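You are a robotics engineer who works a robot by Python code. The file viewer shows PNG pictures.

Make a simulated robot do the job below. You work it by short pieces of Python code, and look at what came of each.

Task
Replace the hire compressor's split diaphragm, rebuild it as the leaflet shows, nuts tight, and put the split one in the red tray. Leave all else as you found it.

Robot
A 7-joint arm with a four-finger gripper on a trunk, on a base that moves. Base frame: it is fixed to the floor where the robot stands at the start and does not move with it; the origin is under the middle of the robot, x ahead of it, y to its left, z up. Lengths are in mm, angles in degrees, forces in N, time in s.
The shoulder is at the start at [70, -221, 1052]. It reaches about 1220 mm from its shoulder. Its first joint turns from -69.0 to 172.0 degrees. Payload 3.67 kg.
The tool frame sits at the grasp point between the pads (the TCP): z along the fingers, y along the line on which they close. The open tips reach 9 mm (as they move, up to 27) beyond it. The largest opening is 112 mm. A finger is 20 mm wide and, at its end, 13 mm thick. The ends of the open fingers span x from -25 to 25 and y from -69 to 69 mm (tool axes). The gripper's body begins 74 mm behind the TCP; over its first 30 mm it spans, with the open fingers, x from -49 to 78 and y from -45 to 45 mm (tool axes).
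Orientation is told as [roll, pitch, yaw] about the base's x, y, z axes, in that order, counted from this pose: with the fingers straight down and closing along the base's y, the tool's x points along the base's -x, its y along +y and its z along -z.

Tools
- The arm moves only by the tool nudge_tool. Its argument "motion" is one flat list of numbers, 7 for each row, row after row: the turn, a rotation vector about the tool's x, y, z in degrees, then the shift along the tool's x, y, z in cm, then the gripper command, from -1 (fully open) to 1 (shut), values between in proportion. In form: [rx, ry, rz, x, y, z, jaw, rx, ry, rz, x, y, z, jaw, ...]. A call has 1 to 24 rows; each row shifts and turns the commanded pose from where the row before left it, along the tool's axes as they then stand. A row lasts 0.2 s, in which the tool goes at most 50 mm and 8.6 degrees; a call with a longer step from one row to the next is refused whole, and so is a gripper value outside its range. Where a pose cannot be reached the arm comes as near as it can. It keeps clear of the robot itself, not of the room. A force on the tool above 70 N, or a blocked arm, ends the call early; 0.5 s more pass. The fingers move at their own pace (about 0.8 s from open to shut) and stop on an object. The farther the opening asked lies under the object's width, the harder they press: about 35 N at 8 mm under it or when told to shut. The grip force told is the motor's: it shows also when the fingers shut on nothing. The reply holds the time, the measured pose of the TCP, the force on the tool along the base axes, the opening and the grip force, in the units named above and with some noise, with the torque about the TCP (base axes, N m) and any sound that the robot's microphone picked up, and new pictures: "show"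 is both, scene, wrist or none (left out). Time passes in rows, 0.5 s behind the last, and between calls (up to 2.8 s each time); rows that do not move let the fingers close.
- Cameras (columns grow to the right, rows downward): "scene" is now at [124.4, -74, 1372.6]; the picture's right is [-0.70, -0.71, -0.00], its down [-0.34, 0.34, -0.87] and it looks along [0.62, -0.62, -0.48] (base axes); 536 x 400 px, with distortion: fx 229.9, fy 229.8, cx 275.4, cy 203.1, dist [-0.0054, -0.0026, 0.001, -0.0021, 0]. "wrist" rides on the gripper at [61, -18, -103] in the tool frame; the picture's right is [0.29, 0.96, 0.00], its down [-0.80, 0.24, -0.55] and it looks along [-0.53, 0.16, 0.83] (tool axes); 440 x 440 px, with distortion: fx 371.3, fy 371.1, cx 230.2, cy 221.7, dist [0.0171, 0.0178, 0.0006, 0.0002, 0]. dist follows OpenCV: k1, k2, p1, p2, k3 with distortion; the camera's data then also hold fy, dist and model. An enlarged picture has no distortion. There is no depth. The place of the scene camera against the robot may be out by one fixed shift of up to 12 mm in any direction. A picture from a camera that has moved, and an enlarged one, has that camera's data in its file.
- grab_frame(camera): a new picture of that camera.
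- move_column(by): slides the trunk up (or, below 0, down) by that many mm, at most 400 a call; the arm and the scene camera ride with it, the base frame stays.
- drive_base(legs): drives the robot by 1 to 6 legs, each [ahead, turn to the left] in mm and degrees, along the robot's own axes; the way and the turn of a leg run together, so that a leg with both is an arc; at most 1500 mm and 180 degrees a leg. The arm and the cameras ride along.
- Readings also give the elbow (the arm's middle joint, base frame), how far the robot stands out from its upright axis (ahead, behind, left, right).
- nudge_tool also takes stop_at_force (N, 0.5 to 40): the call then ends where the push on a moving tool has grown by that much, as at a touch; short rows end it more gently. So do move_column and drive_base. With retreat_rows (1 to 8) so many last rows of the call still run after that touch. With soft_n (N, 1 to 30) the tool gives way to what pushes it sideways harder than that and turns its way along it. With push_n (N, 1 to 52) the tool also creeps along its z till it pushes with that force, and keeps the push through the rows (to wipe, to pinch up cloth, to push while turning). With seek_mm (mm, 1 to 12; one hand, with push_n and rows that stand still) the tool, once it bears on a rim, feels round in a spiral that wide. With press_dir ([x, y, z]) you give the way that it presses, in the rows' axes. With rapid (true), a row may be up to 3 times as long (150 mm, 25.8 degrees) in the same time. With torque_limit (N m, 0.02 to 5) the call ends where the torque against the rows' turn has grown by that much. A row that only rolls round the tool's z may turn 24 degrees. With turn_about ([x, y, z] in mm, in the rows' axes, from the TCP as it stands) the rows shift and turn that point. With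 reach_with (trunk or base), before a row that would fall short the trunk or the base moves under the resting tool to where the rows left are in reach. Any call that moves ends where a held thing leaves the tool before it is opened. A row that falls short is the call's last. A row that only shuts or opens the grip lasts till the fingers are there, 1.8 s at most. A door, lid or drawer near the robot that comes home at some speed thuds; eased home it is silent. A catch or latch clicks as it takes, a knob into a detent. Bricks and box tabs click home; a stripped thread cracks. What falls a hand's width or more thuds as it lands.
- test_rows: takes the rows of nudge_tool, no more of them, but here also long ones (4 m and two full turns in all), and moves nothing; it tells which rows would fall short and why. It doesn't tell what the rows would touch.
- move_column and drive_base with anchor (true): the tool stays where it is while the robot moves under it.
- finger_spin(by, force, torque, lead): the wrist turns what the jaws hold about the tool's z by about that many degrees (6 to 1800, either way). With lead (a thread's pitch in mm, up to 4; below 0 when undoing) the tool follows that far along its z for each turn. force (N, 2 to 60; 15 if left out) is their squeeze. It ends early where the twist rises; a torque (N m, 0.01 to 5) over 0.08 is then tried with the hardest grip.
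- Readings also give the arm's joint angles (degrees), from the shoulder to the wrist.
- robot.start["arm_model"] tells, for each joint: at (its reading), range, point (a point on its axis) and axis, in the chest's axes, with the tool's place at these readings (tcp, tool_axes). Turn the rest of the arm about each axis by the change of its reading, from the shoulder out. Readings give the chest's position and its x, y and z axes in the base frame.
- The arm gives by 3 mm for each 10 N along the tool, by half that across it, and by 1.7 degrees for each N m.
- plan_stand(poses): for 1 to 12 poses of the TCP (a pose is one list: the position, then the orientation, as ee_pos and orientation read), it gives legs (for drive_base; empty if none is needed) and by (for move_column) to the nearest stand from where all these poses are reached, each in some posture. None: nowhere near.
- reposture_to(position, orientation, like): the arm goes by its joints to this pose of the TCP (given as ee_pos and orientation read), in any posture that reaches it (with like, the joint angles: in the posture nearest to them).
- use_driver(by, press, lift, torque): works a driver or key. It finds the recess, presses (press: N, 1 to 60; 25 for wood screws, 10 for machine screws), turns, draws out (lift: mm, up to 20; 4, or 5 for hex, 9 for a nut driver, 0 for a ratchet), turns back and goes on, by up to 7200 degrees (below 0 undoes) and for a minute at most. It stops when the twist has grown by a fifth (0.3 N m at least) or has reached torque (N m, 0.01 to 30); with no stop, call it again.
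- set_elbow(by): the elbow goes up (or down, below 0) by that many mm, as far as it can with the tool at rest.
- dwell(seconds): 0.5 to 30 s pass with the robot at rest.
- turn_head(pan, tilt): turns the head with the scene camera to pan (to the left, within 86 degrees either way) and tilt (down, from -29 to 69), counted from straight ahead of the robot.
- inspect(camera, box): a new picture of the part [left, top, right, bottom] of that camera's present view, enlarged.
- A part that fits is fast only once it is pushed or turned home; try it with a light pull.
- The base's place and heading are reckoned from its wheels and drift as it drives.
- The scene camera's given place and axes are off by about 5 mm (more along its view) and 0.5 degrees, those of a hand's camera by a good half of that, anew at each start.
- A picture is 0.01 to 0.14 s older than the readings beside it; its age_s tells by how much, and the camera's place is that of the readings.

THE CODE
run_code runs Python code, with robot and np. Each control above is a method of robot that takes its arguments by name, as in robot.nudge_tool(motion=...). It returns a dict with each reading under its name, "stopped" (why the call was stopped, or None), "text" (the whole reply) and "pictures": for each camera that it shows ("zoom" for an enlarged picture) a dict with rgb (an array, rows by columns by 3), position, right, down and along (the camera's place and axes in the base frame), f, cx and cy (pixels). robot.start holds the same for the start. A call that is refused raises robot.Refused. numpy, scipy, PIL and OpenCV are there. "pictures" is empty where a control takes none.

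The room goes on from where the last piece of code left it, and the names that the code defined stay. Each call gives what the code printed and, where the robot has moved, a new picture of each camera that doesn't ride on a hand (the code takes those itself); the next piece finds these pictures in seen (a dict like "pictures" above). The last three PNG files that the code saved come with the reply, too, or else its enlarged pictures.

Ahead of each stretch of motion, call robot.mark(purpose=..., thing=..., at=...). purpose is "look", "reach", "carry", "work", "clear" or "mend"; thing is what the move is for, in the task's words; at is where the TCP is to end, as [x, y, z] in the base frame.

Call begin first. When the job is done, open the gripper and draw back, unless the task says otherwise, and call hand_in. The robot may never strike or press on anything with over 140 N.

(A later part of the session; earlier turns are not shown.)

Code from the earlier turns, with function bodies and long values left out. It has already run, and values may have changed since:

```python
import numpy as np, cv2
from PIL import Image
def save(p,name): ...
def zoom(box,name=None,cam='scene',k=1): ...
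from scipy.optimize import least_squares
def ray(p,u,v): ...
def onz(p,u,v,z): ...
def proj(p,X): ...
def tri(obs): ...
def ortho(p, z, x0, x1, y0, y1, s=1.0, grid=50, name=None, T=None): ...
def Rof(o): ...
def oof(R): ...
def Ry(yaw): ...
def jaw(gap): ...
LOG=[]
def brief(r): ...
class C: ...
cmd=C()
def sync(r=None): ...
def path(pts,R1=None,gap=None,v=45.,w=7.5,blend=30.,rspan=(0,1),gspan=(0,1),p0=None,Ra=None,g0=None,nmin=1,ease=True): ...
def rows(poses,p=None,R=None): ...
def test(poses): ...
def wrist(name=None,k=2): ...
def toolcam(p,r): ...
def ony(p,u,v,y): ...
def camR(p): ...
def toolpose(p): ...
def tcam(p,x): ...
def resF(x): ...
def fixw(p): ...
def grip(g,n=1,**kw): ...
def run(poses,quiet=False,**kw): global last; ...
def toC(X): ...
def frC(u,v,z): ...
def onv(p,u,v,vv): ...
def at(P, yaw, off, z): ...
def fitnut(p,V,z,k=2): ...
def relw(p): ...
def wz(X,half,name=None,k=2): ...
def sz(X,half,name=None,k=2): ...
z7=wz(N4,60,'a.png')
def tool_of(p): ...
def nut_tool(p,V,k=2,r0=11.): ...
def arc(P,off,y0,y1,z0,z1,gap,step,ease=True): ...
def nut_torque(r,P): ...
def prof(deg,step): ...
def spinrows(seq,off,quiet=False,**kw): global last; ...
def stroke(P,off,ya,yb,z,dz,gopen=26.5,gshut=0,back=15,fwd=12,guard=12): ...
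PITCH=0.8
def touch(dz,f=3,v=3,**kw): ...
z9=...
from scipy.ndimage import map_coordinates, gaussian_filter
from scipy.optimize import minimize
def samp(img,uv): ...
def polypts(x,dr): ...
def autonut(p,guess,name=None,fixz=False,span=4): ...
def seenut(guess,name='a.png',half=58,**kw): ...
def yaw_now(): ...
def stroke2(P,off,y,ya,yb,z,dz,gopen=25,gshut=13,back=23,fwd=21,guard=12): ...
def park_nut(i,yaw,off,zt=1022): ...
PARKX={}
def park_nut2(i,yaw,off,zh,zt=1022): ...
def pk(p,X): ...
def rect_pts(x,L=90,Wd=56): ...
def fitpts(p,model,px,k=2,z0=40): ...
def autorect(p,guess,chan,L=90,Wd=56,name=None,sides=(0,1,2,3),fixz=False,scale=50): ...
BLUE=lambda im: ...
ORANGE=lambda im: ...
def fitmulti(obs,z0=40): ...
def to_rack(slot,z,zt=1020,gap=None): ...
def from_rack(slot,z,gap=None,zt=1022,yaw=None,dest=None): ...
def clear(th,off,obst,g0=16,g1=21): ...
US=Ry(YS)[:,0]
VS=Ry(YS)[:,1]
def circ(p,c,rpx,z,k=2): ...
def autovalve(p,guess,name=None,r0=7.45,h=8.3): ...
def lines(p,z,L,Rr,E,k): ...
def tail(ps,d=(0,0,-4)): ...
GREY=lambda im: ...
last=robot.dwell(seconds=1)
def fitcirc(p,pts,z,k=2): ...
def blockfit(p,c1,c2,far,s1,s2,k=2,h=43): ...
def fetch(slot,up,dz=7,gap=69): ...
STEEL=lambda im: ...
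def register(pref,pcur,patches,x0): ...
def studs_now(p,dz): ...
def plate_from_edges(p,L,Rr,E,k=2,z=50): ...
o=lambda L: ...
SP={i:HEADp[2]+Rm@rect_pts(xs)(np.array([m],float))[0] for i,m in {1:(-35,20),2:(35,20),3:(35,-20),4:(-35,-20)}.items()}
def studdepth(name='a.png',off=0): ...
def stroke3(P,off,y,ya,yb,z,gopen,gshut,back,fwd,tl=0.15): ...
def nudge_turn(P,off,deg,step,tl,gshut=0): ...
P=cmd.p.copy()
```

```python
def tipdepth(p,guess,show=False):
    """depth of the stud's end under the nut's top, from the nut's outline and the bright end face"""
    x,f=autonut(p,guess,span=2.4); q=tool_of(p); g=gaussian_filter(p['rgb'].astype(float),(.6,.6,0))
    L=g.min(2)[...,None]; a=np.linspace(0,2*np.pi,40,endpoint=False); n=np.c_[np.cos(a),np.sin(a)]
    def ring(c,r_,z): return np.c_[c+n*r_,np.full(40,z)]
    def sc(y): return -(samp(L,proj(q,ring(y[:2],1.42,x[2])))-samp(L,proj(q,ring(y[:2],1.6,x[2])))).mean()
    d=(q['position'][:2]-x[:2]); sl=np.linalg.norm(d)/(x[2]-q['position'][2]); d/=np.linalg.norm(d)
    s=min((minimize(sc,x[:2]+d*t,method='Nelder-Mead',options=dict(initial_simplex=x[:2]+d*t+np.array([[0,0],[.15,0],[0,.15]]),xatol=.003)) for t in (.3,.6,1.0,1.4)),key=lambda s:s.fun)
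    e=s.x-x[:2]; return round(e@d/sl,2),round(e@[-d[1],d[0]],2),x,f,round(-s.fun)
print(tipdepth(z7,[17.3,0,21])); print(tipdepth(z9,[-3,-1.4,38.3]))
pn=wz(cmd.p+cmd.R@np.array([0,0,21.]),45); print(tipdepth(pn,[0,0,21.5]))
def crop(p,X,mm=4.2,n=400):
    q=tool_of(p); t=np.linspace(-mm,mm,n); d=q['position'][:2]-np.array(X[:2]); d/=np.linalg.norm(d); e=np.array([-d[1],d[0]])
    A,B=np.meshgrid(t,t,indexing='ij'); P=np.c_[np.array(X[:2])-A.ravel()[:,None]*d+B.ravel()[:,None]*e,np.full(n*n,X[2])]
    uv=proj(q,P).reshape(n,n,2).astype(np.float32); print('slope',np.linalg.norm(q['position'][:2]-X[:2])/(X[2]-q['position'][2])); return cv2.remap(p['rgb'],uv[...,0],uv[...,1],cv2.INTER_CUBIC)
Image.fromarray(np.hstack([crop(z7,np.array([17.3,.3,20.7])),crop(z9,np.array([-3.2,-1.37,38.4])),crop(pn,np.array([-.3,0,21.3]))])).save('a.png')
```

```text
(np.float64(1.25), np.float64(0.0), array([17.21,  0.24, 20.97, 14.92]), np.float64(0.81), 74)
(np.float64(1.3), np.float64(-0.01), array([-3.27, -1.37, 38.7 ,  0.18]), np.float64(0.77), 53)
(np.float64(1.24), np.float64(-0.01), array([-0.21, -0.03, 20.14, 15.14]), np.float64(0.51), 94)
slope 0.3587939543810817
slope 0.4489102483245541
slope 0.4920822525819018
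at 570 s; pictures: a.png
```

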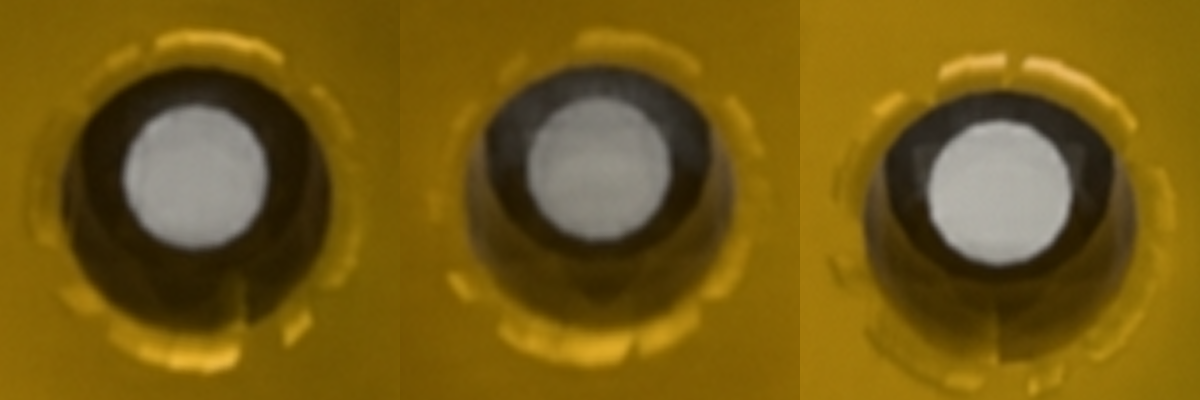

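```python
def fetch_nut(P,yaw,off,what):
    robot.mark(purpose='clear',thing='the tightened nut',at=list(cmd.p+[0,0,30]))
    r=grip(26,quiet=True)
    q,R=at(P,yaw,off,927)
    robot.mark(purpose='reach',thing=what,at=[q[0],q[1],912])
    ps=path([cmd.p+[0,0,7]],v=7,ease=False)
    ps+=path([cmd.p+[0,0,34],[q[0],q[1],1005],q],R,gap=30,blend=[14,45],rspan=(.08,.92),p0=ps[-1][0],w=8.5)
    r=run(tail(ps)); return seenut([off,0,32],half=54)
x=fetch_nut(PARKX[2][0]+[0.5,0,0],40,0,'a nut for the front right stud')
```

```text
t 575.6 pos [629.1, -526.2, 923.5] ori [0.0, 0.0, 40.2] F [-0.3, 0.4, 0.2] T [0.0, -0.02, -0.03] gap 29.8 gf 0.1 stop None
    joint angles: [146.5, 77.6, 42.2, 135.0, -77.1, -88.2, -4.0]
    joints allow a turn about the tool's z of: [180.0, -160.0]
    cmd [ 630.32 -525.34  923.  ] meas-cmd [-1.22 -0.86  0.5 ] [ 0.  -0.   0.2] 22 rows
nut in hand [-2.18 -1.59 31.99 15.34] 0.47
at 576 s; pictures: scene, a.png
```

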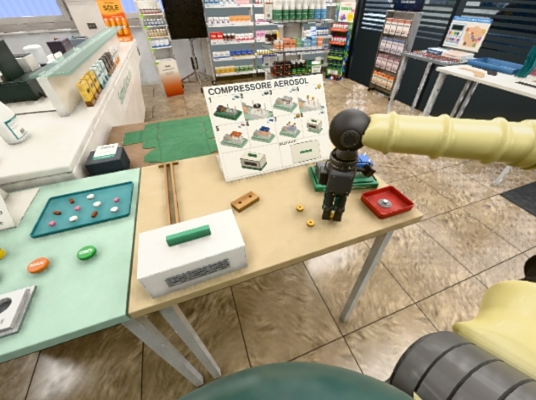

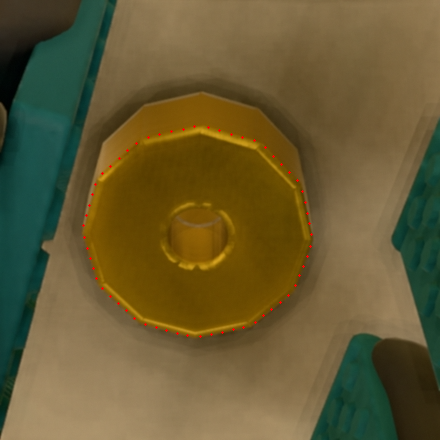

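```python
def take_nut(x,off,yaw,g):
    q=cmd.p+cmd.R@np.array([(x[0]-off)*.9,x[1]*.9,x[2]-21])
    r=run(path([q],Ry(yaw),gap=26,v=4),quiet=True)
    x=seenut([off,0,21],name=None); assert abs(x[0]-off)<2.2 and abs(x[1])<2.2 and 18.5<x[2]<23.5
    q=cmd.p+cmd.R@np.array([(x[0]-off)*.7,x[1]*.7,0])
    r=run([(q,cmd.R,g)]*3); assert abs(r['finger_gap']-(21.2 if off else 18.7))<.8
    return seenut([off,0,21],name=None)
xin=take_nut(x,0,40,13)
S=SP[2]+[0.6,0,0]
robot.mark(purpose='carry',thing='the nut, onto the front right stud',at=[S[0],S[1],998])
r=run(tail(path([cmd.p+[0,0,125],[S[0],S[1],1036],[S[0],S[1],1015]],Ry(160),blend=[60,16],rspan=(.08,.92),w=8.5)))
Wn=wrist('a.png'); sz([S[0],S[1],975]-30*US,22,'b.png',k=1); print(Ry(160).T@(SP[2]-np.array(last['ee_pos'])))
```

```text
nut in hand [ 0.02 -0.22 19.29 14.03] 0.51
t 577.9 pos [631.6, -526.3, 911.8] ori [0.0, 0.1, 40.1] F [-0.4, -0.3, 0.8] T [0.03, 0.0, 0.02] gap 19.0 gf 20.5 stop None
    mean force: [0.39, 0.55, 0.79]
    joint angles: [145.5, 77.1, 41.4, 135.0, -78.1, -87.0, -3.9]
    joints allow a turn about the tool's z of: [180.0, -160.0]
    cmd [ 632.83 -525.3   912.01] meas-cmd [-1.23 -1.   -0.21] [-0.06  0.08  0.1 ] 3 rows
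nut in hand [-0.45  0.03 19.83 18.57] 0.34
t 582.8 pos [667.4, -742.7, 1009.3] ori [0.1, 0.2, 160.2] F [0.2, -0.2, 0.2] T [0.01, 0.0, 0.02] gap 19.0 gf 20.3 stop None
    joint angles: [147.8, 81.3, 47.5, 108.6, -78.1, -101.7, -151.0]
    joints allow a turn about the tool's z of: [320.0, -20.0]
    cmd [ 666.61 -741.24 1011.  ] meas-cmd [ 0.79 -1.46 -1.7 ] [-0.16 -0.15  0.2 ] 22 rows
[-1.8  -0.9  36.84]
at 583 s; pictures: scene, a.png, b.png
```

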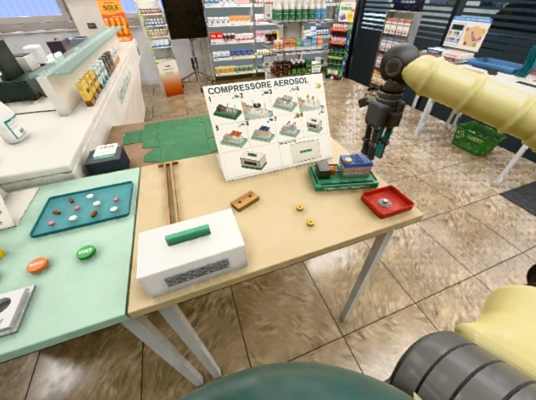

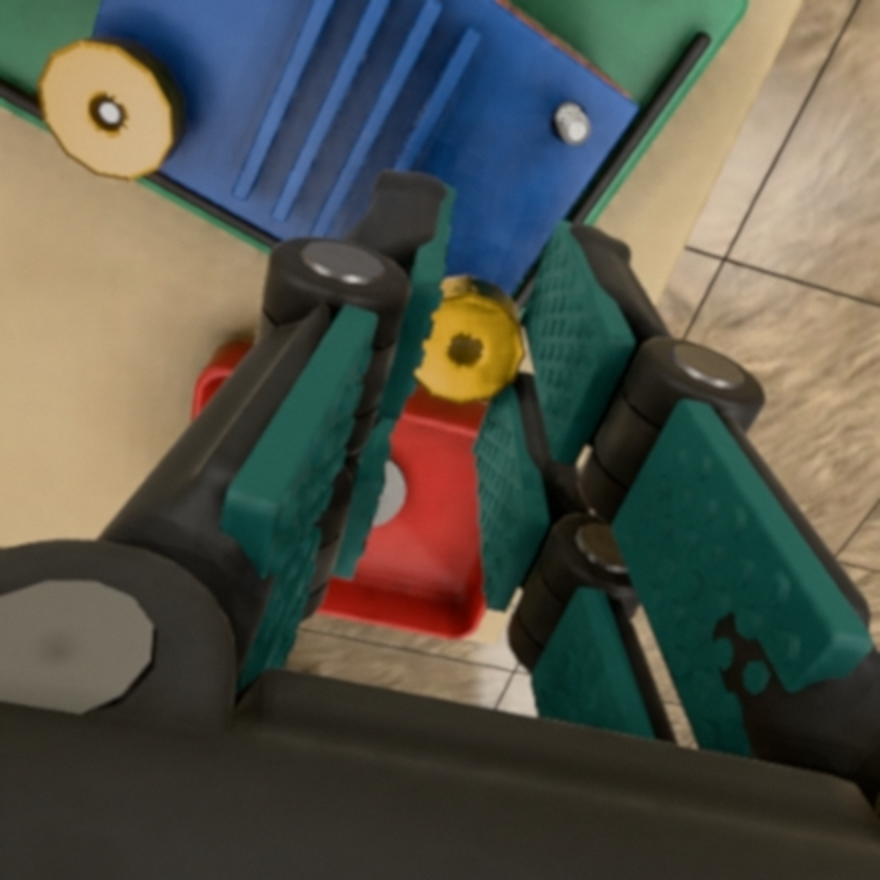

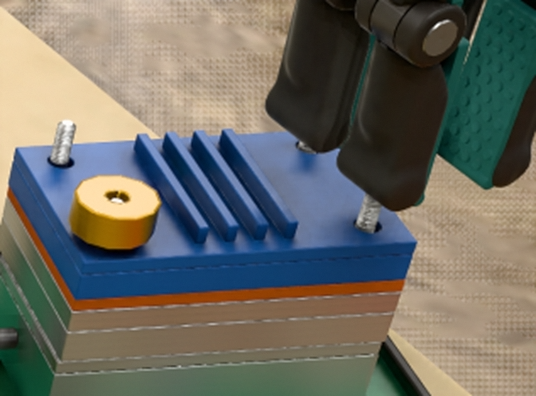

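```python
def locate(p,obs,target,z0=37,k=2):
    """obs: stud number -> pixel of its end; gives the target stud in the tool frame"""
    M={1:(-35,20),2:(35,20),3:(35,-20),4:(-35,-20)}; q=tool_of(p)
    model=np.array([M[i] for i in obs],float)*.993; px=np.array(list(obs.values()),float)/k
    a0=yaw_now()-55.0
    s=least_squares(lambda x:np.r_[(proj(q,rect_pts(x)(model))-px).ravel(),(x[2]-z0)*.4],[0,0,z0,a0])
    return rect_pts(s.x)(np.array([M[target]],float)*.993)[0],round(s.x[3]-a0,2),np.abs(s.fun).max().round(2)
print(locate(Wn,{3:(574,129),1:(111,112)},2))
```

```text
(array([-1.17, -1.59, 38.19]), np.float64(-0.32), np.float64(0.47))
at 583 s; pictures: none, as the robot has not moved
```

```python
q=cmd.p+cmd.R@np.array([-0.8,-1.2,2.0]); z0=last['ee_pos'][2]
r=run([(q,cmd.R,13)]+path([q+[0,0,-17]],p0=q,v=2,ease=False),stop_at_force=4); print('down',z0-r['ee_pos'][2])
studdepth();
```

```text
t 584.4 pos [665.6, -741.3, 1004.4] ori [0.1, 0.2, 160.2] F [-0.3, -0.4, -0.2] T [0.01, 0.0, -0.03] gap 19.0 gf 20.7 stop stopped in row 6: the force on the tool changed by as much as was asked; the commanded pose now lies on the row's line, as far along as the tool got
    joint angles: [147.7, 81.5, 47.3, 109.1, -78.3, -101.3, -150.7]
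    joints allow a turn about the tool's z of: [320.0, -20.0]
    stopped in row 6: the force on the tool changed by as much as was asked; the commanded pose now lies on the row's line, as far along as the tool got
    cmd [ 666.27 -739.84 1004.4 ] meas-cmd [-0.67 -1.46  0.  ] [-0.16 -0.15  0.2 ] 10 rows
down 4.899999999999977
at 584 s; pictures: scene, a.png
```

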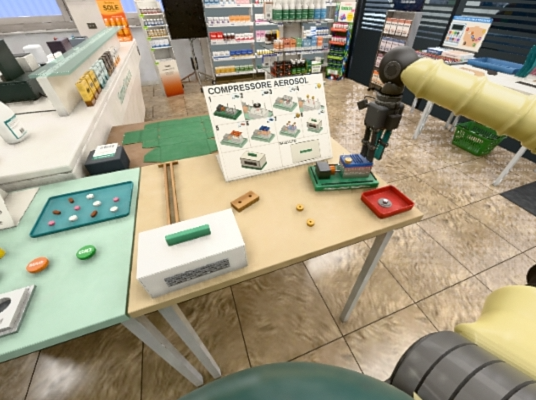

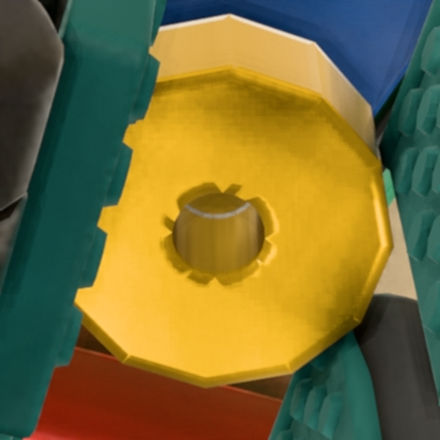

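```python
za=zoom([262,42,317,97],cam='wrist'); zb_=zoom([25,35,80,90],cam='wrist')
Image.fromarray(np.hstack([za['rgb'],zb_['rgb']])).save('a.png'); x=seenut([0,0,20],name='b.png')
print(Ry(160).T@(SP[2]-np.array(last['ee_pos'])))
```

```text
nut in hand [ 0.25 -0.37 18.53 15.44] 0.41
[ 0.37 -0.2  31.94]
at 584 s; pictures: a.png, b.png
```

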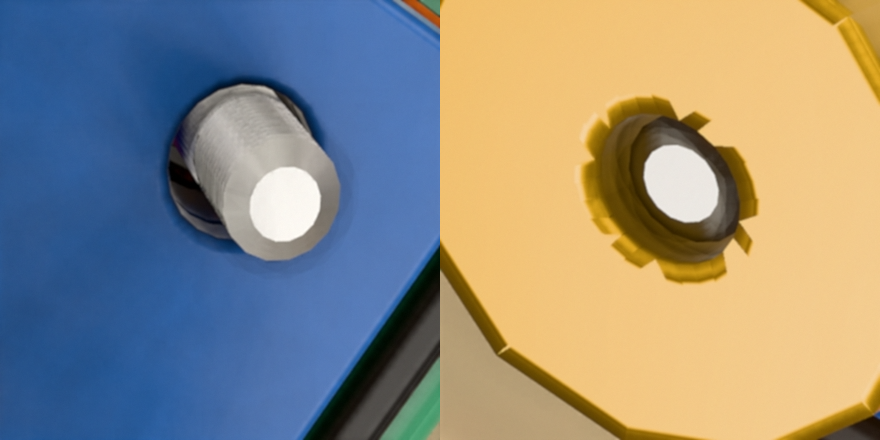

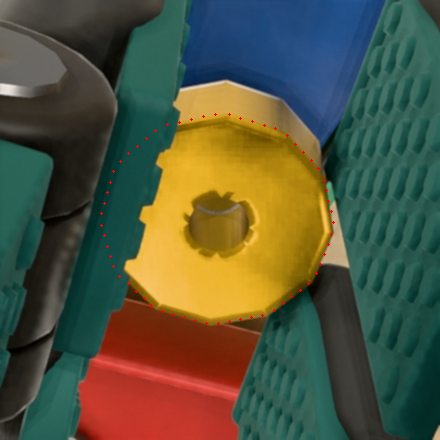

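```python
import inspect as _i
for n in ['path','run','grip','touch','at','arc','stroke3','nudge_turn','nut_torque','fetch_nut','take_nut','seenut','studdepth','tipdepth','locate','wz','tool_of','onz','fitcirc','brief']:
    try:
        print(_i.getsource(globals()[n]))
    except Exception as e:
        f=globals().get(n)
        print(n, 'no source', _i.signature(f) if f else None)
print(cmd.p, cmd.g, yaw_now())
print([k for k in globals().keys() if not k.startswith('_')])
```

```text
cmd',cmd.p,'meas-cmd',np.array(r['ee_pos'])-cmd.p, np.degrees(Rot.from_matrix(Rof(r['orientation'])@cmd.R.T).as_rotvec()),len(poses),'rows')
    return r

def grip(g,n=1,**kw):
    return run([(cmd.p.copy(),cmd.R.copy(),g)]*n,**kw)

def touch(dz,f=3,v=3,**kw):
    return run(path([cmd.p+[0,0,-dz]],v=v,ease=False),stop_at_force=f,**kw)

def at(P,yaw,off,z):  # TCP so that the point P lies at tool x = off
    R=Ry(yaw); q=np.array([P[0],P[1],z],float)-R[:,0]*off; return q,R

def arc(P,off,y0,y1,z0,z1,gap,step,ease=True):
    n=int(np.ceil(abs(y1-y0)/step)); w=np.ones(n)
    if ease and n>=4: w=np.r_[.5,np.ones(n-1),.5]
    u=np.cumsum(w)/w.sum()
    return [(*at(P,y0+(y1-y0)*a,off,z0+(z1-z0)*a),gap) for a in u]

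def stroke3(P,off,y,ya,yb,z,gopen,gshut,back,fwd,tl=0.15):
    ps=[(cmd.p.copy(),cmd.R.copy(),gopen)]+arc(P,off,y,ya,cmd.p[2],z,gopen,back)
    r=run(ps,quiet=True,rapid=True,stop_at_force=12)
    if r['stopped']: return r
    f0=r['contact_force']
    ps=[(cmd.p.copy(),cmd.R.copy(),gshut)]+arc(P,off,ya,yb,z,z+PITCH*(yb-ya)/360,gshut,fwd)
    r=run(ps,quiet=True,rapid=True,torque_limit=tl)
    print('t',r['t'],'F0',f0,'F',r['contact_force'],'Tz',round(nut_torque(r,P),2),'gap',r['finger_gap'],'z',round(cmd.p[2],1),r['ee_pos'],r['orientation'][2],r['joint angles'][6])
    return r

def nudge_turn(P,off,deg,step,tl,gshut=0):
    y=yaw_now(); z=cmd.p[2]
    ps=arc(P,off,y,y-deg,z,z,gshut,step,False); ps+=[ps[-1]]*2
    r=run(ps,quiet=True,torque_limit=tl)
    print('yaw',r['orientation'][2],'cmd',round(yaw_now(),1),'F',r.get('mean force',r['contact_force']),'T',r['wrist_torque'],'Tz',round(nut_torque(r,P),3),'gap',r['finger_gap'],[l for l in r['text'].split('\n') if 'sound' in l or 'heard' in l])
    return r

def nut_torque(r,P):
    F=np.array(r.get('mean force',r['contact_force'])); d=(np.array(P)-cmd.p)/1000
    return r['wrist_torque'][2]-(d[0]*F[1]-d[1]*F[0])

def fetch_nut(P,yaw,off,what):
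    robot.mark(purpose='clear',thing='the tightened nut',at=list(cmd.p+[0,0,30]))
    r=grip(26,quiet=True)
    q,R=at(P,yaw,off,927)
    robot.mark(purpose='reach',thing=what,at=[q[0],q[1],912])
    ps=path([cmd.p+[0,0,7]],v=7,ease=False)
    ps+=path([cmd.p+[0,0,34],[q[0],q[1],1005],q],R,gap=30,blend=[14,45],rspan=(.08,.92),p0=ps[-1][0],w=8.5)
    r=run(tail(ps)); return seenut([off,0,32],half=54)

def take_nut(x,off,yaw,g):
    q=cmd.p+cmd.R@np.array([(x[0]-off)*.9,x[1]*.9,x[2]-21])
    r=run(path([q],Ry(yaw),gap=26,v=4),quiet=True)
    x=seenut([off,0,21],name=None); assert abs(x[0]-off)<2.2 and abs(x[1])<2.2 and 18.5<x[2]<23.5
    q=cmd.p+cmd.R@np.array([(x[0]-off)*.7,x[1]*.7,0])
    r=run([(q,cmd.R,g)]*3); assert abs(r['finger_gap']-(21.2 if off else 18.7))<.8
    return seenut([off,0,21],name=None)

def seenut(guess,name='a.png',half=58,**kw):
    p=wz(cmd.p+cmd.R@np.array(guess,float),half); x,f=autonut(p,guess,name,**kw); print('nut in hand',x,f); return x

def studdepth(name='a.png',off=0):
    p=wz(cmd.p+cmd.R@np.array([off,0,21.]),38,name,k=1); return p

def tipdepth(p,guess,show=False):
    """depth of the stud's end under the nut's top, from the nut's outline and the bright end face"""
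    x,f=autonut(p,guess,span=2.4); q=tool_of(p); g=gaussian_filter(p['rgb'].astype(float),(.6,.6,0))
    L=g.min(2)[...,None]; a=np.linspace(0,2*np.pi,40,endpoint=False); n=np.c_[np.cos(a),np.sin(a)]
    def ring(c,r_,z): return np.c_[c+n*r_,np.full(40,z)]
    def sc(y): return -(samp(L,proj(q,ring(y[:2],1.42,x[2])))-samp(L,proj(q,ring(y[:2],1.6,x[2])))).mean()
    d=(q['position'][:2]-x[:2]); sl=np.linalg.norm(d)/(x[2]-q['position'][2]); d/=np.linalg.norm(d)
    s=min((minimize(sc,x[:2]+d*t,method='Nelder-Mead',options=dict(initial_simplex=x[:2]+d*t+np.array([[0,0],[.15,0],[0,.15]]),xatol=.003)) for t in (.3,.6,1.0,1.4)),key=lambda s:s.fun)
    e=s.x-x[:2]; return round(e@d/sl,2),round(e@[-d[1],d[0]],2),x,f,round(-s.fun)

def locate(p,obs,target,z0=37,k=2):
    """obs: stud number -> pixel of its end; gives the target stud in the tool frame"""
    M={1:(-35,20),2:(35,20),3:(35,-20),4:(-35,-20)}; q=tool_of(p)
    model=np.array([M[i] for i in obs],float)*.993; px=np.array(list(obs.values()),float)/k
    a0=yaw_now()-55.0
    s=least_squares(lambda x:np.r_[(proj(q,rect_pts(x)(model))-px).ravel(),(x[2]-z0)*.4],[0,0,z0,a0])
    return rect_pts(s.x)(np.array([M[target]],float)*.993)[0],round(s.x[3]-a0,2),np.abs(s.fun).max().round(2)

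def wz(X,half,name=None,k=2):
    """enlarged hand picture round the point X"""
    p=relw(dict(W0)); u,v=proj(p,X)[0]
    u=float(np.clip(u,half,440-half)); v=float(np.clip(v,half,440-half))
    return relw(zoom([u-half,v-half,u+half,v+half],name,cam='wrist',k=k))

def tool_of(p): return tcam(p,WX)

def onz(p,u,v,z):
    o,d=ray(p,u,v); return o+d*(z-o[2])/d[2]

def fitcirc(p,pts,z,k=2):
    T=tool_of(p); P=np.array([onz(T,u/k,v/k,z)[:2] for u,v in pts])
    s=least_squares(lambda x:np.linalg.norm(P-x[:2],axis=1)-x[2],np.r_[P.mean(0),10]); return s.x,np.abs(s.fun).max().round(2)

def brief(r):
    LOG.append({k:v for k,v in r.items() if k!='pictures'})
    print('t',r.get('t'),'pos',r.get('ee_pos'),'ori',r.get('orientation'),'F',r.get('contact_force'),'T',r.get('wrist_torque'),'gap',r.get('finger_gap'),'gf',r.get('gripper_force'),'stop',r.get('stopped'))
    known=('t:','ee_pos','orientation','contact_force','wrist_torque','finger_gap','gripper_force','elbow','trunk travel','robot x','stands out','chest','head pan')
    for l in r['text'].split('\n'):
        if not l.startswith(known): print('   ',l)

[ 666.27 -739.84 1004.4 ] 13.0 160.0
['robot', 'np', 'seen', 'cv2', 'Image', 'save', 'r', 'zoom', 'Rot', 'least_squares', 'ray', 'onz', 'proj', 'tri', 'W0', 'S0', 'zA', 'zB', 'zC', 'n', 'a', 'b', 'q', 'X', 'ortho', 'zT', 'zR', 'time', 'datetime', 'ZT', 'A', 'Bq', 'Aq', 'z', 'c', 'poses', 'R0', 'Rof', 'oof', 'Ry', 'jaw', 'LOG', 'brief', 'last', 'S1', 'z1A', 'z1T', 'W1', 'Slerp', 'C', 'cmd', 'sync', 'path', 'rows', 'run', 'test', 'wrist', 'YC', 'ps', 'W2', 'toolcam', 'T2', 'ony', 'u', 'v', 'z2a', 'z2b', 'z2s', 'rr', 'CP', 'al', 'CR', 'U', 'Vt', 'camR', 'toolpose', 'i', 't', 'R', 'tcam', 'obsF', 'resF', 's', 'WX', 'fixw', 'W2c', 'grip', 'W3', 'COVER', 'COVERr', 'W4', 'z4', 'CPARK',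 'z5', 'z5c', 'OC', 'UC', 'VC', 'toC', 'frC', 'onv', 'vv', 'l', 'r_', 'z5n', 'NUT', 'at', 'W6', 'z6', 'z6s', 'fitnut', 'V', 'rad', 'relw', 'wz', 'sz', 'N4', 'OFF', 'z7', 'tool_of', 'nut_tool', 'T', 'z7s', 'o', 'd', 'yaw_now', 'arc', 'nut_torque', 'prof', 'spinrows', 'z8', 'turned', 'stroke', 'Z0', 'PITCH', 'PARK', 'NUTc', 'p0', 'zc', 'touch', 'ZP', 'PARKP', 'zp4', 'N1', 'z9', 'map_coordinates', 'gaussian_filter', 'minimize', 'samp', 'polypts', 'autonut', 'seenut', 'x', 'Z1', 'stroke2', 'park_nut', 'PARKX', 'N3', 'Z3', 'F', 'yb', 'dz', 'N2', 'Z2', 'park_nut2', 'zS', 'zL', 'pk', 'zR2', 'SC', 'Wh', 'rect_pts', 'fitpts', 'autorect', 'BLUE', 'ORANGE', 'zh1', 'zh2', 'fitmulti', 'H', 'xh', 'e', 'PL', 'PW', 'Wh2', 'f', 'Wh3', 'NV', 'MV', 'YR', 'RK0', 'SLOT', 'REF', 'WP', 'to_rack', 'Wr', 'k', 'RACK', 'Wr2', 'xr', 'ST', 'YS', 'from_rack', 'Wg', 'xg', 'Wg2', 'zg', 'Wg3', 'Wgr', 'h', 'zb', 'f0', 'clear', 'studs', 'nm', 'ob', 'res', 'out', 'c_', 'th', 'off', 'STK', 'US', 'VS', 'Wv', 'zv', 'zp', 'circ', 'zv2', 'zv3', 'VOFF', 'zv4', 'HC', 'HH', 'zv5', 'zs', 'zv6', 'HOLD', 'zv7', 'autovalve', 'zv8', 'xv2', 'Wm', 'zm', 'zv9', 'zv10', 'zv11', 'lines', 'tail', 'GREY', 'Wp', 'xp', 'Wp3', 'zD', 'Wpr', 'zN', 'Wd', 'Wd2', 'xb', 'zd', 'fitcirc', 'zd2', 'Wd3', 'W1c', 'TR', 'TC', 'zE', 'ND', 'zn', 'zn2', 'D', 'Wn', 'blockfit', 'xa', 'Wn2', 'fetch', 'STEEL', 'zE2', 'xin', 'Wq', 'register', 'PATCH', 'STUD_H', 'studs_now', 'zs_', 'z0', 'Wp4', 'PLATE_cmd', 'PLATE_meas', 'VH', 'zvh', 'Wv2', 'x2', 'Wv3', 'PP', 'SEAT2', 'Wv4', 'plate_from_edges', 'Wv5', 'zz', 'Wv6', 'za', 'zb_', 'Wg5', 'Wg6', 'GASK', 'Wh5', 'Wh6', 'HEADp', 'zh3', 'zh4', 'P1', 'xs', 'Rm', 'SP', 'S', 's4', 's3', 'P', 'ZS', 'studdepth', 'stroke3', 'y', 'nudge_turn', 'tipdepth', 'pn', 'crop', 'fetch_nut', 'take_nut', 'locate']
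at 584 s; pictures: none, as the robot has not moved
```

```python
for z in (30,32,34):
    s3=onz(tool_of(za),285,204,z); s1=onz(tool_of(zb_),241,184,z)
    print(z,s3,s1,np.linalg.norm(s3-s1))
print(za['rgb'].shape, zb_['rgb'].shape)
Image.fromarray(np.hstack([za['rgb'],zb_['rgb']])).save('a.png')
x=seenut([0,0,19.5],'b.png')
```

```text
30 [38.55 10.64 30.  ] [ 18.19 -65.83  30.  ] 79.12742058888061
32 [38.27 11.06 32.  ] [ 17.6  -66.57  32.  ] 80.34070571069935
34 [37.99 11.49 34.  ] [ 17.   -67.32  34.  ] 81.55399083251804
(440, 440, 3) (440, 440, 3)
nut in hand [ 0.23 -0.36 18.58 15.41] 0.36
at 584 s; pictures: a.png, b.png
```

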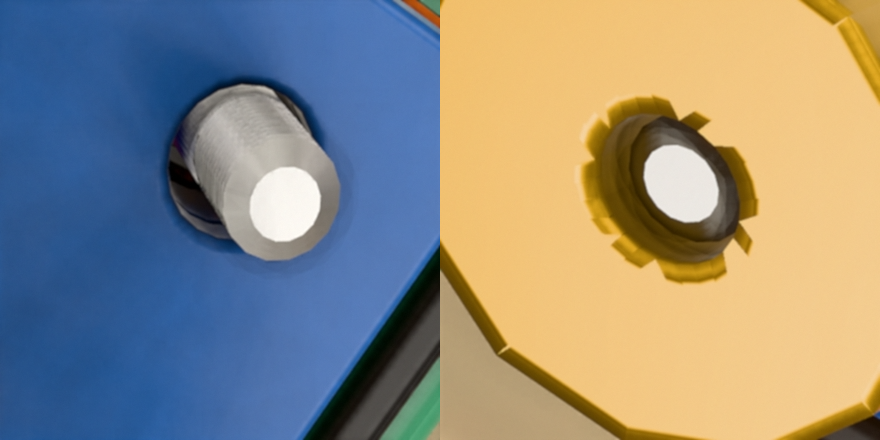

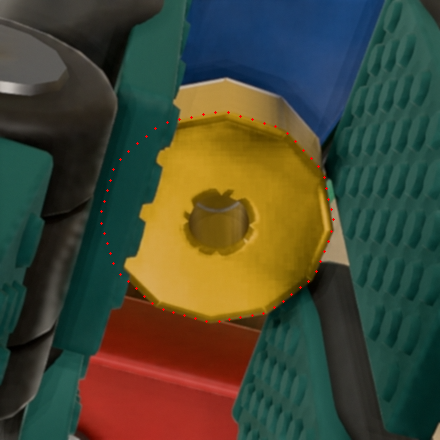

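```python
for l in LOG[-4:]:
    print(l['text']); print('---')
print(cmd.R)
p=wz(cmd.p+cmd.R@np.array([0,0,19.]),20,'a.png',k=2)
w=wrist('b.png')
```

```text
t: 576.9
ee_pos: [631.9, -526.4, 911.3]
orientation: [0.0, 0.2, 40.1]
contact_force: [-0.1, -0.1, 0.6]
wrist_torque: [0.02, -0.03, -0.03]
finger_gap: 26.7
gripper_force: 0.1
joint angles: [145.5, 77.0, 41.4, 135.0, -78.2, -87.0, -3.8]
elbow: [223.6, -781.1, 1152.5]
joints allow a turn about the tool's z of: [180.0, -160.0]
trunk travel left (down, up): [-500.0, 340.0]
robot x, y, heading: [266.9, -36.7, -16.4]
stands out: [549.0, 280.0, 300.0, 813.0]
chest position: [263.3, -39.7, 1052.9]
chest axes: [[0.9596, -0.2814, -0.0001], [0.2814, 0.9596, 0.0007], [-0.0001, -0.0007, 1.0]]
head pan, tilt: [-24.0, 42.0]
---
t: 577.9
ee_pos: [631.6, -526.3, 911.8]
orientation: [0.0, 0.1, 40.1]
contact_force: [-0.4, -0.3, 0.8]
mean force: [0.39, 0.55, 0.79]
wrist_torque: [0.03, 0.0, 0.02]
finger_gap: 19.0
gripper_force: 20.5
joint angles: [145.5, 77.1, 41.4, 135.0, -78.1, -87.0, -3.9]
elbow: [222.5, -779.1, 1151.7]
joints allow a turn about the tool's z of: [180.0, -160.0]
trunk travel left (down, up): [-500.0, 340.0]
robot x, y, heading: [266.9, -36.7, -16.4]
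stands out: [548.0, 280.0, 300.0, 814.0]
chest position: [263.3, -39.7, 1052.9]
chest axes: [[0.9596, -0.2814, -0.0001], [0.2814, 0.9596, 0.0007], [-0.0001, -0.0007, 1.0]]
head pan, tilt: [-24.0, 42.0]
---
t: 582.8
ee_pos: [667.4, -742.7, 1009.3]
orientation: [0.1, 0.2, 160.2]
contact_force: [0.2, -0.2, 0.2]
wrist_torque: [0.01, 0.0, 0.02]
finger_gap: 19.0
gripper_force: 20.3
joint angles: [147.8, 81.3, 47.5, 108.6, -78.1, -101.7, -151.0]
elbow: [196.9, -783.2, 1127.2]
joints allow a turn about the tool's z of: [320.0, -20.0]
trunk travel left (down, up): [-500.0, 340.0]
robot x, y, heading: [266.9, -36.7, -16.4]
stands out: [674.0, 280.0, 300.0, 815.0]
chest position: [262.0, -37.8, 1051.4]
chest axes: [[0.9596, -0.2814, -0.0002], [0.2814, 0.9596, 0.0009], [0.0, -0.001, 1.0]]
head pan, tilt: [-24.0, 42.0]
---
t: 584.4
ee_pos: [665.6, -741.3, 1004.4]
orientation: [0.1, 0.2, 160.2]
contact_force: [-0.3, -0.4, -0.2]
wrist_torque: [0.01, 0.0, -0.03]
finger_gap: 19.0
gripper_force: 20.7
joint angles: [147.7, 81.5, 47.3, 109.1, -78.3, -101.3, -150.7]
elbow: [198.7, -777.4, 1122.7]
joints allow a turn about the tool's z of: [320.0, -20.0]
trunk travel left (down, up): [-499.0, 341.0]
robot x, y, heading: [266.9, -36.7, -16.4]
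stands out: [673.0, 280.0, 300.0, 816.0]
chest position: [262.0, -37.6, 1051.3]
chest axes: [[0.9596, -0.2814, -0.0001], [0.2814, 0.9596, 0.0008], [-0.0001, -0.0008, 1.0]]
head pan, tilt: [-24.0, 42.0]
stopped in row 6: the force on the tool changed by as much as was asked; the commanded pose now lies on the row's line, as far along as the tool got
---
[[ 0.94 -0.34  0.  ]
 [-0.34 -0.94 -0.  ]
 [-0.    0.   -1.  ]]
at 584 s; pictures: a.png, b.png
```

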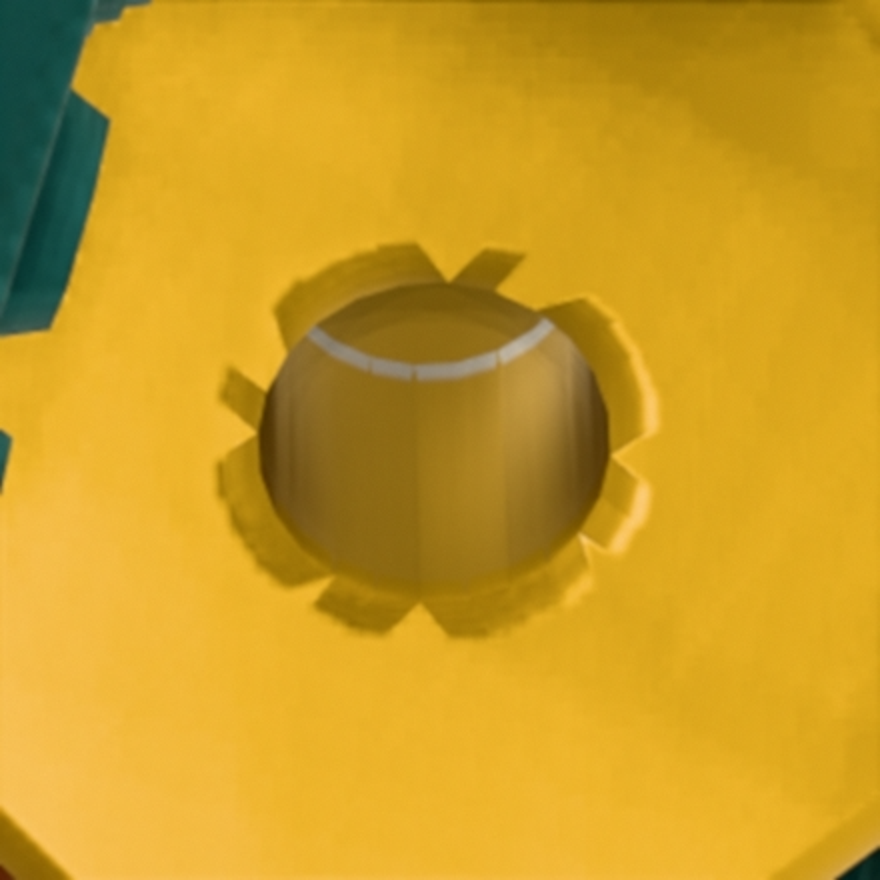

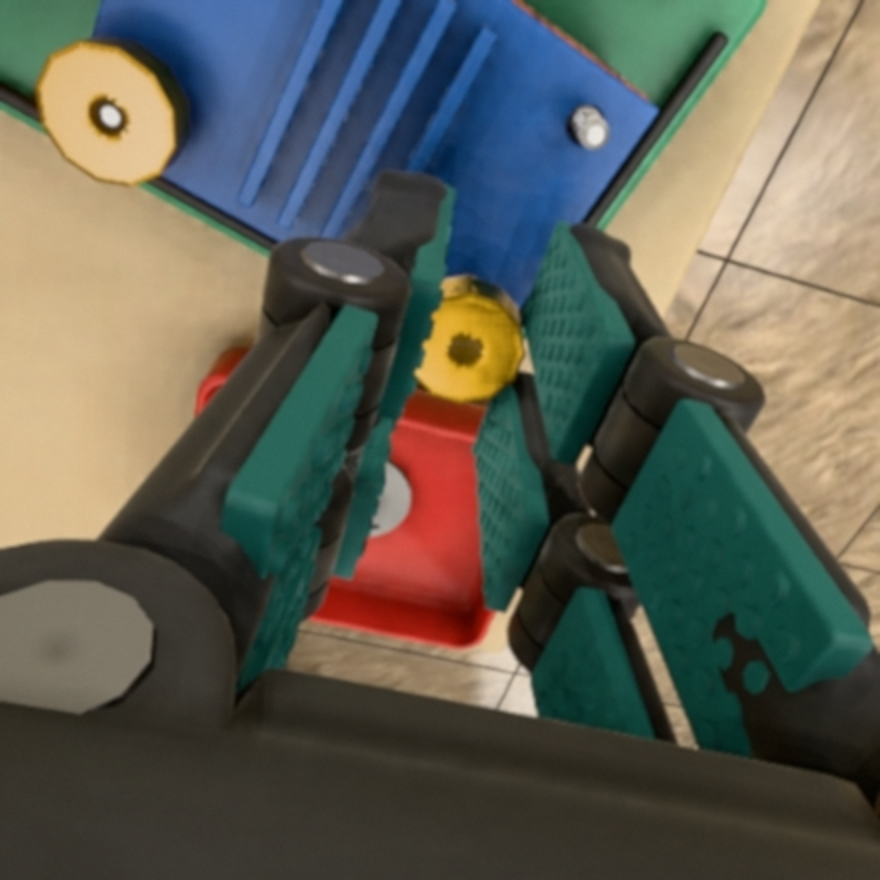

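```python
pts=[(260,440),(608,438),(440,283),(420,596),(312,328),(552,320),(300,545),(575,535)]
for z in (18.5,19.5,20.5,21.5):
    print(z,fitcirc(p,pts,z))
pts1=[(175,125),(222,114),(275,150),(298,210),(280,250),(230,255),(185,220),(165,165)]
print('nut1 bore',fitcirc(zb_,pts1,30.4,k=1))
for z in (31,31.6,32.2):
    s3=onz(tool_of(za),285,204,z); s1=onz(tool_of(zb_),241,184,z); d=(s3-s1)[:2]
    s2=s1[:2]+d*4900/6500+np.array([-d[1],d[0]])*2800/6500
    print(z,s2,np.degrees(np.arctan2(d[1],d[0])))
# with the known direction of the compressor
u=cmd.R.T@np.r_[US[:2],0]; v=cmd.R.T@np.r_[VS[:2],0]; print(u,v)
s3=onz(tool_of(za),285,204,31.6); print(s3+39.72*v, s3-39.72*v)
```

```text
18.5 (array([ 0.17, -0.12,  2.83]), np.float64(0.04))
19.5 (array([-0.31,  0.02,  2.86]), np.float64(0.04))
20.5 (array([-0.79,  0.17,  2.88]), np.float64(0.04))
21.5 (array([-1.27,  0.31,  2.9 ]), np.float64(0.04))
nut1 bore (array([ 17.86, -66.36,   2.69]), np.float64(0.16))
31 [0.17 0.72] 75.08829382178226
31.6 [-0.09  0.8 ] 75.08829382178226
32.2 [-0.35  0.89] 75.08829382178226
[-0.25  0.97  0.  ] [-0.97 -0.25 -0.  ]
[-0.13  1.03 31.6 ] [76.78 20.92 31.6 ]
at 584 s; pictures: none, as the robot has not moved
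```

```python
robot.mark(purpose='carry',thing='nut for the front-right stud',at=[666.1,-740.6,996])
q=cmd.p+cmd.R@np.array([.1,.8,0])
r=run([(q,cmd.R,13)])
def tipfind(X,half=16,name=None):
    p=wz(X,half,name,k=1); g=p['rgb'].astype(float).min(2)
    m=(g>215).astype(np.uint8); n,lab,st,ce=cv2.connectedComponentsWithStats(m)
    i=1+np.argmax(st[1:,4]); return p,ce[i],st[i]
pa,ca,sa=tipfind(cmd.p+cmd.R@np.array([38.3,10.3,31.6]),name='a.png'); pb,cb,sb=tipfind(cmd.p+cmd.R@np.array([17.7,-67,31.6]),name='b.png')
print(ca,sa,cb,sb)
s3=onz(tool_of(pa),*ca,31.6); s1=onz(tool_of(pb),*cb,31.6); d=(s3-s1)[:2]
print(s3,s1,np.linalg.norm(d),s1[:2]+d*4900/6500+np.array([-d[1],d[0]])*2800/6500)
```

```text
t 584.7 pos [665.7, -741.4, 1004.3] ori [0.1, 0.2, 160.2] F [0.1, 0.6, 0.2] T [0.0, 0.0, 0.0] gap 19.0 gf 20.9 stop None
    joint angles: [147.7, 81.5, 47.3, 109.1, -78.3, -101.3, -150.7]
    joints allow a turn about the tool's z of: [320.0, -20.0]
    cmd [ 666.09 -740.62 1004.4 ] meas-cmd [-0.39 -0.78 -0.1 ] [-0.16 -0.15  0.2 ] 1 rows
Traceback (most recent call last):
  File "code152", line 8, in <module>
    pa,ca,sa=tipfind(cmd.p+cmd.R@np.array([38.3,10.3,31.6]),name='a.png'); pb,cb,sb=tipfind(cmd.p+cmd.R@np.array([17.7,-67,31.6]),name='b.png')
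             ~~~~~~~^^^^^^^^^^^^^^^^^^^^^^^^^^^^^^^^^^^^^^^^^^^^^^^^^^^^^
  File "code152", line 7, in tipfind
    i=1+np.argmax(st[1:,4]); return p,ce[i],st[i]
        ~~~~~~~~~^^^^^^^^^^
ValueError: attempt to get argmax of an empty sequence
at 585 s; pictures: scene, a.png
```

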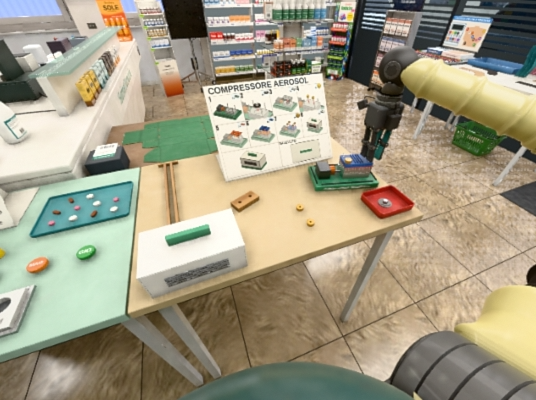

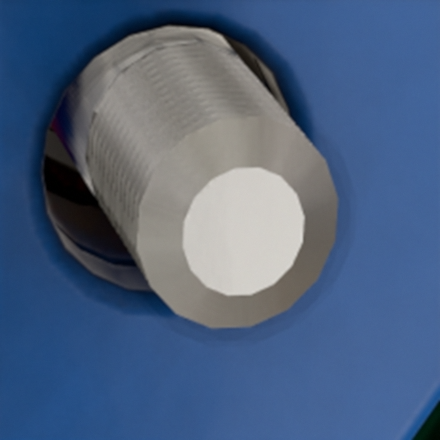

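```python
def tipfind(X,half=16,name=None):
    p=wz(X,half,name,k=1); g=gaussian_filter(p['rgb'].astype(float).min(2),2)
    m=(g>np.percentile(g,99)-18).astype(np.uint8); m=cv2.morphologyEx(m,cv2.MORPH_OPEN,np.ones((15,15),np.uint8)); n,lab,st,ce=cv2.connectedComponentsWithStats(m)
    i=1+np.argmax(st[1:,4]); return p,ce[i],st[i]
def stud2(z=31.6):
    pa,ca,sa=tipfind(cmd.p+cmd.R@np.array([38.3,10.3,z])); pb,cb,sb=tipfind(cmd.p+cmd.R@np.array([17.7,-67,z]))
    print(ca,sa,cb,sb)
    s3=onz(tool_of(pa),*ca,z); s1=onz(tool_of(pb),*cb,z); d=(s3-s1)[:2]
    print(s3,s1,np.linalg.norm(d),s1[:2]+d*4900/6500+np.array([-d[1],d[0]])*2800/6500)
stud2()
```

```text
[243.06 230.65] [  185   169   117   124 11448] [241.31 229.65] [  181   167   121   127 11825]
[38.23 10.95 31.6 ] [ 17.62 -66.5   31.6 ] 80.13535462160905 [-0.2   0.76]
at 585 s; pictures: 566_zoom.png, 567_zoom.png
```

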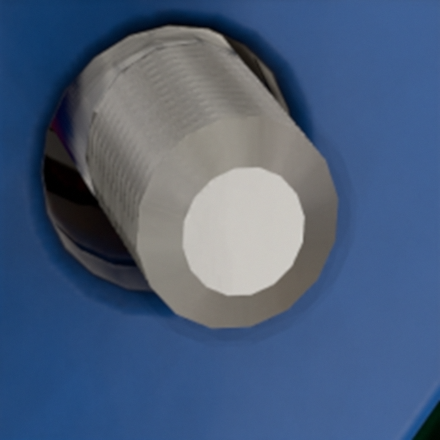

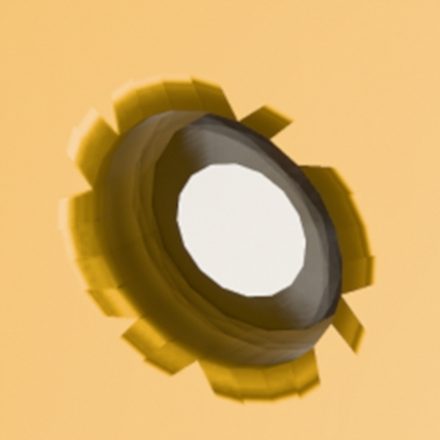

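```python
q=cmd.p+cmd.R@np.array([0,1.0,0])
ps=[(q,cmd.R,13)]+path([q+[0,0,-11]],v=2.5,ease=False,p0=q)
r=run(ps,stop_at_force=6)
p=studdepth('a.png'); x=seenut([0,0,19.5],None)
```

```text
t 586.5 pos [665.1, -740.8, 996.9] ori [-0.1, 0.1, 160.1] F [0.6, 3.0, -1.1] T [0.1, -0.06, -0.04] gap 19.0 gf 20.8 stop stopped in row 6: the force on the tool changed by as much as was asked; the commanded pose now lies on the row's line, as far along as the tool got
    joint angles: [147.4, 81.9, 46.9, 109.3, -78.8, -100.7, -150.9]
    joints allow a turn about the tool's z of: [320.0, -20.0]
    stopped in row 6: the force on the tool changed by as much as was asked; the commanded pose now lies on the row's line, as far along as the tool got
    cmd [ 665.75 -741.56  996.9 ] meas-cmd [-0.65  0.76  0.  ] [ 0.06 -0.13  0.1 ] 6 rows
nut in hand [ 0.01 -0.3  19.05 15.34] 0.39
at 586 s; pictures: scene, a.png
```

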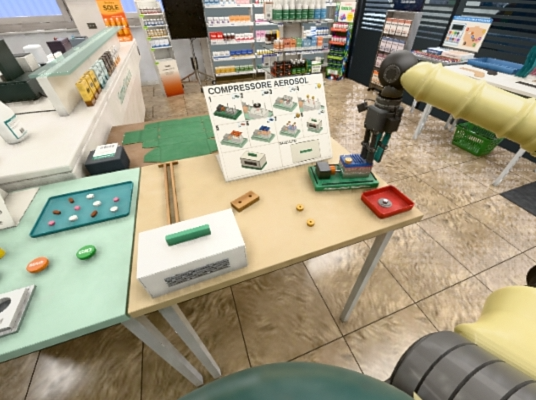

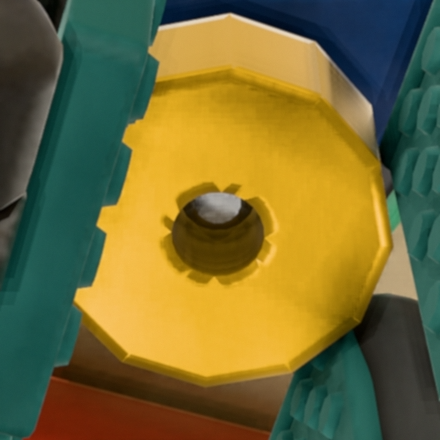

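```python
P=np.array([665.75,-741.0,972.5]); robot.mark(purpose='work',thing='nut on the front-right stud',at=[665.75,-741,995])
z=995.6
ps=[(np.array([P[0],P[1],z]),cmd.R.copy(),13)]+arc(P,0,160,-140,z,z-PITCH*300/360,13,20)
r=run(ps,rapid=True,torque_limit=0.15)
p=wz(cmd.p+cmd.R@np.array([0,0,21.]),45,'a.png'); print(tipdepth(p,[0,0,20.5]))
```

```text
t 590.2 pos [666.8, -742.1, 995.3] ori [0.0, -0.3, -140.2] F [1.1, -2.2, 2.4] T [0.0, -0.02, 0.06] gap 19.0 gf 20.3 stop None
    joint angles: [155.4, 80.2, 37.6, 109.3, -77.5, -99.1, 149.0]
    joints allow a turn about the tool's z of: [20.0, -320.0]
    cmd [ 665.75 -741.    994.93] meas-cmd [ 1.05 -1.1   0.37] [-0.19  0.23 -0.2 ] 17 rows
(np.float64(3.53), np.float64(-0.04), array([-0.28, -0.01, 19.82, 16.86]), np.float64(0.49), 43)
at 590 s; pictures: scene, a.png
```

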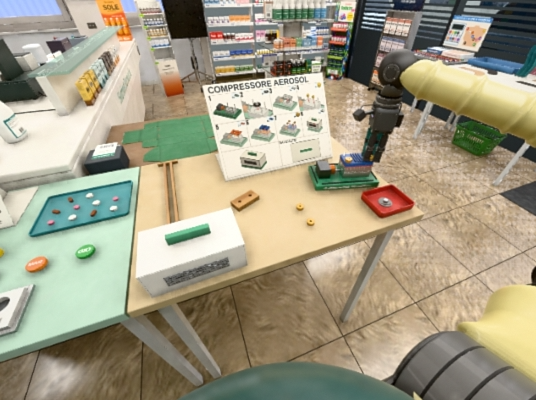

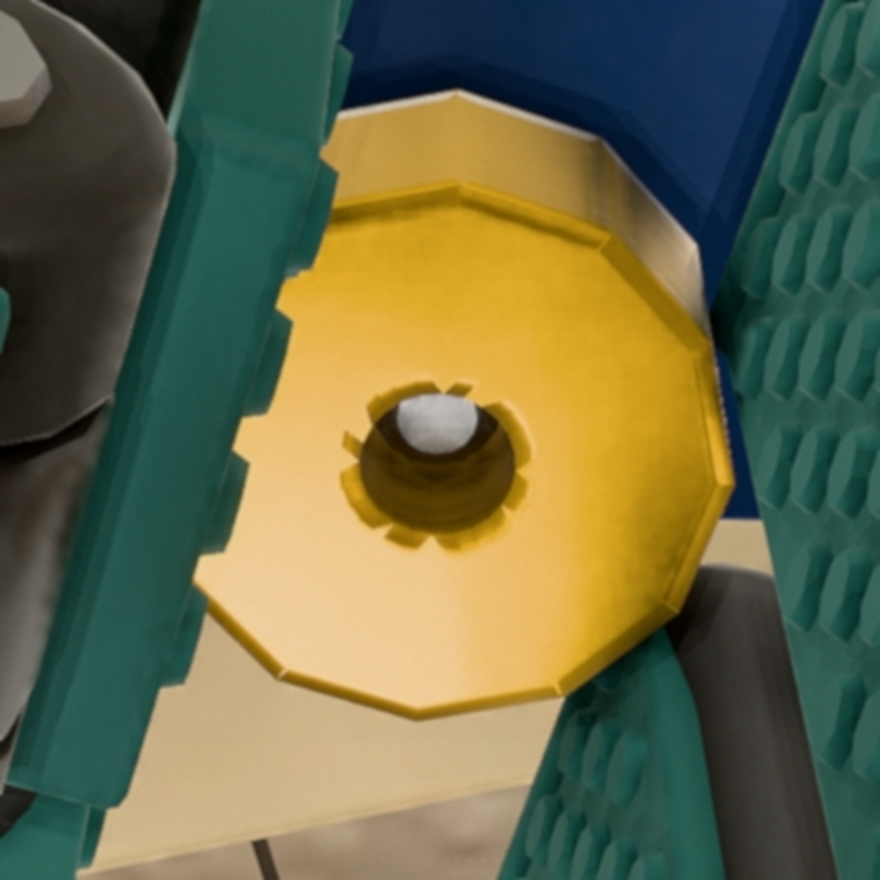

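```python
P=np.array([666.0,-741.2,972.5])
for z in (996.0,995.5):
    r=stroke3(P,0,yaw_now(),160,-140,z,25,13,23,20)
    if r['stopped']: break
p=wz(cmd.p+cmd.R@np.array([0,0,21.]),45,'a.png'); print(tipdepth(p,[0,0,20.5]))
```

```text
t 598.4 F0 [-0.3, 0.1, -0.2] F [3.5, 0.8, 0.6] Tz 0.01 gap 18.9 z 995.3 [665.1, -742.9, 995.3] -140.2 149.2
t 606.2 F0 [0.5, -0.3, 0.1] F [0.6, -1.8, -0.1] Tz 0.02 gap 18.9 z 994.8 [664.9, -742.7, 995.4] -139.6 148.8
(np.float64(2.2), np.float64(0.0), array([-0.  , -0.08, 20.72, 15.65]), np.float64(0.48), 118)
at 606 s; pictures: scene, a.png
```

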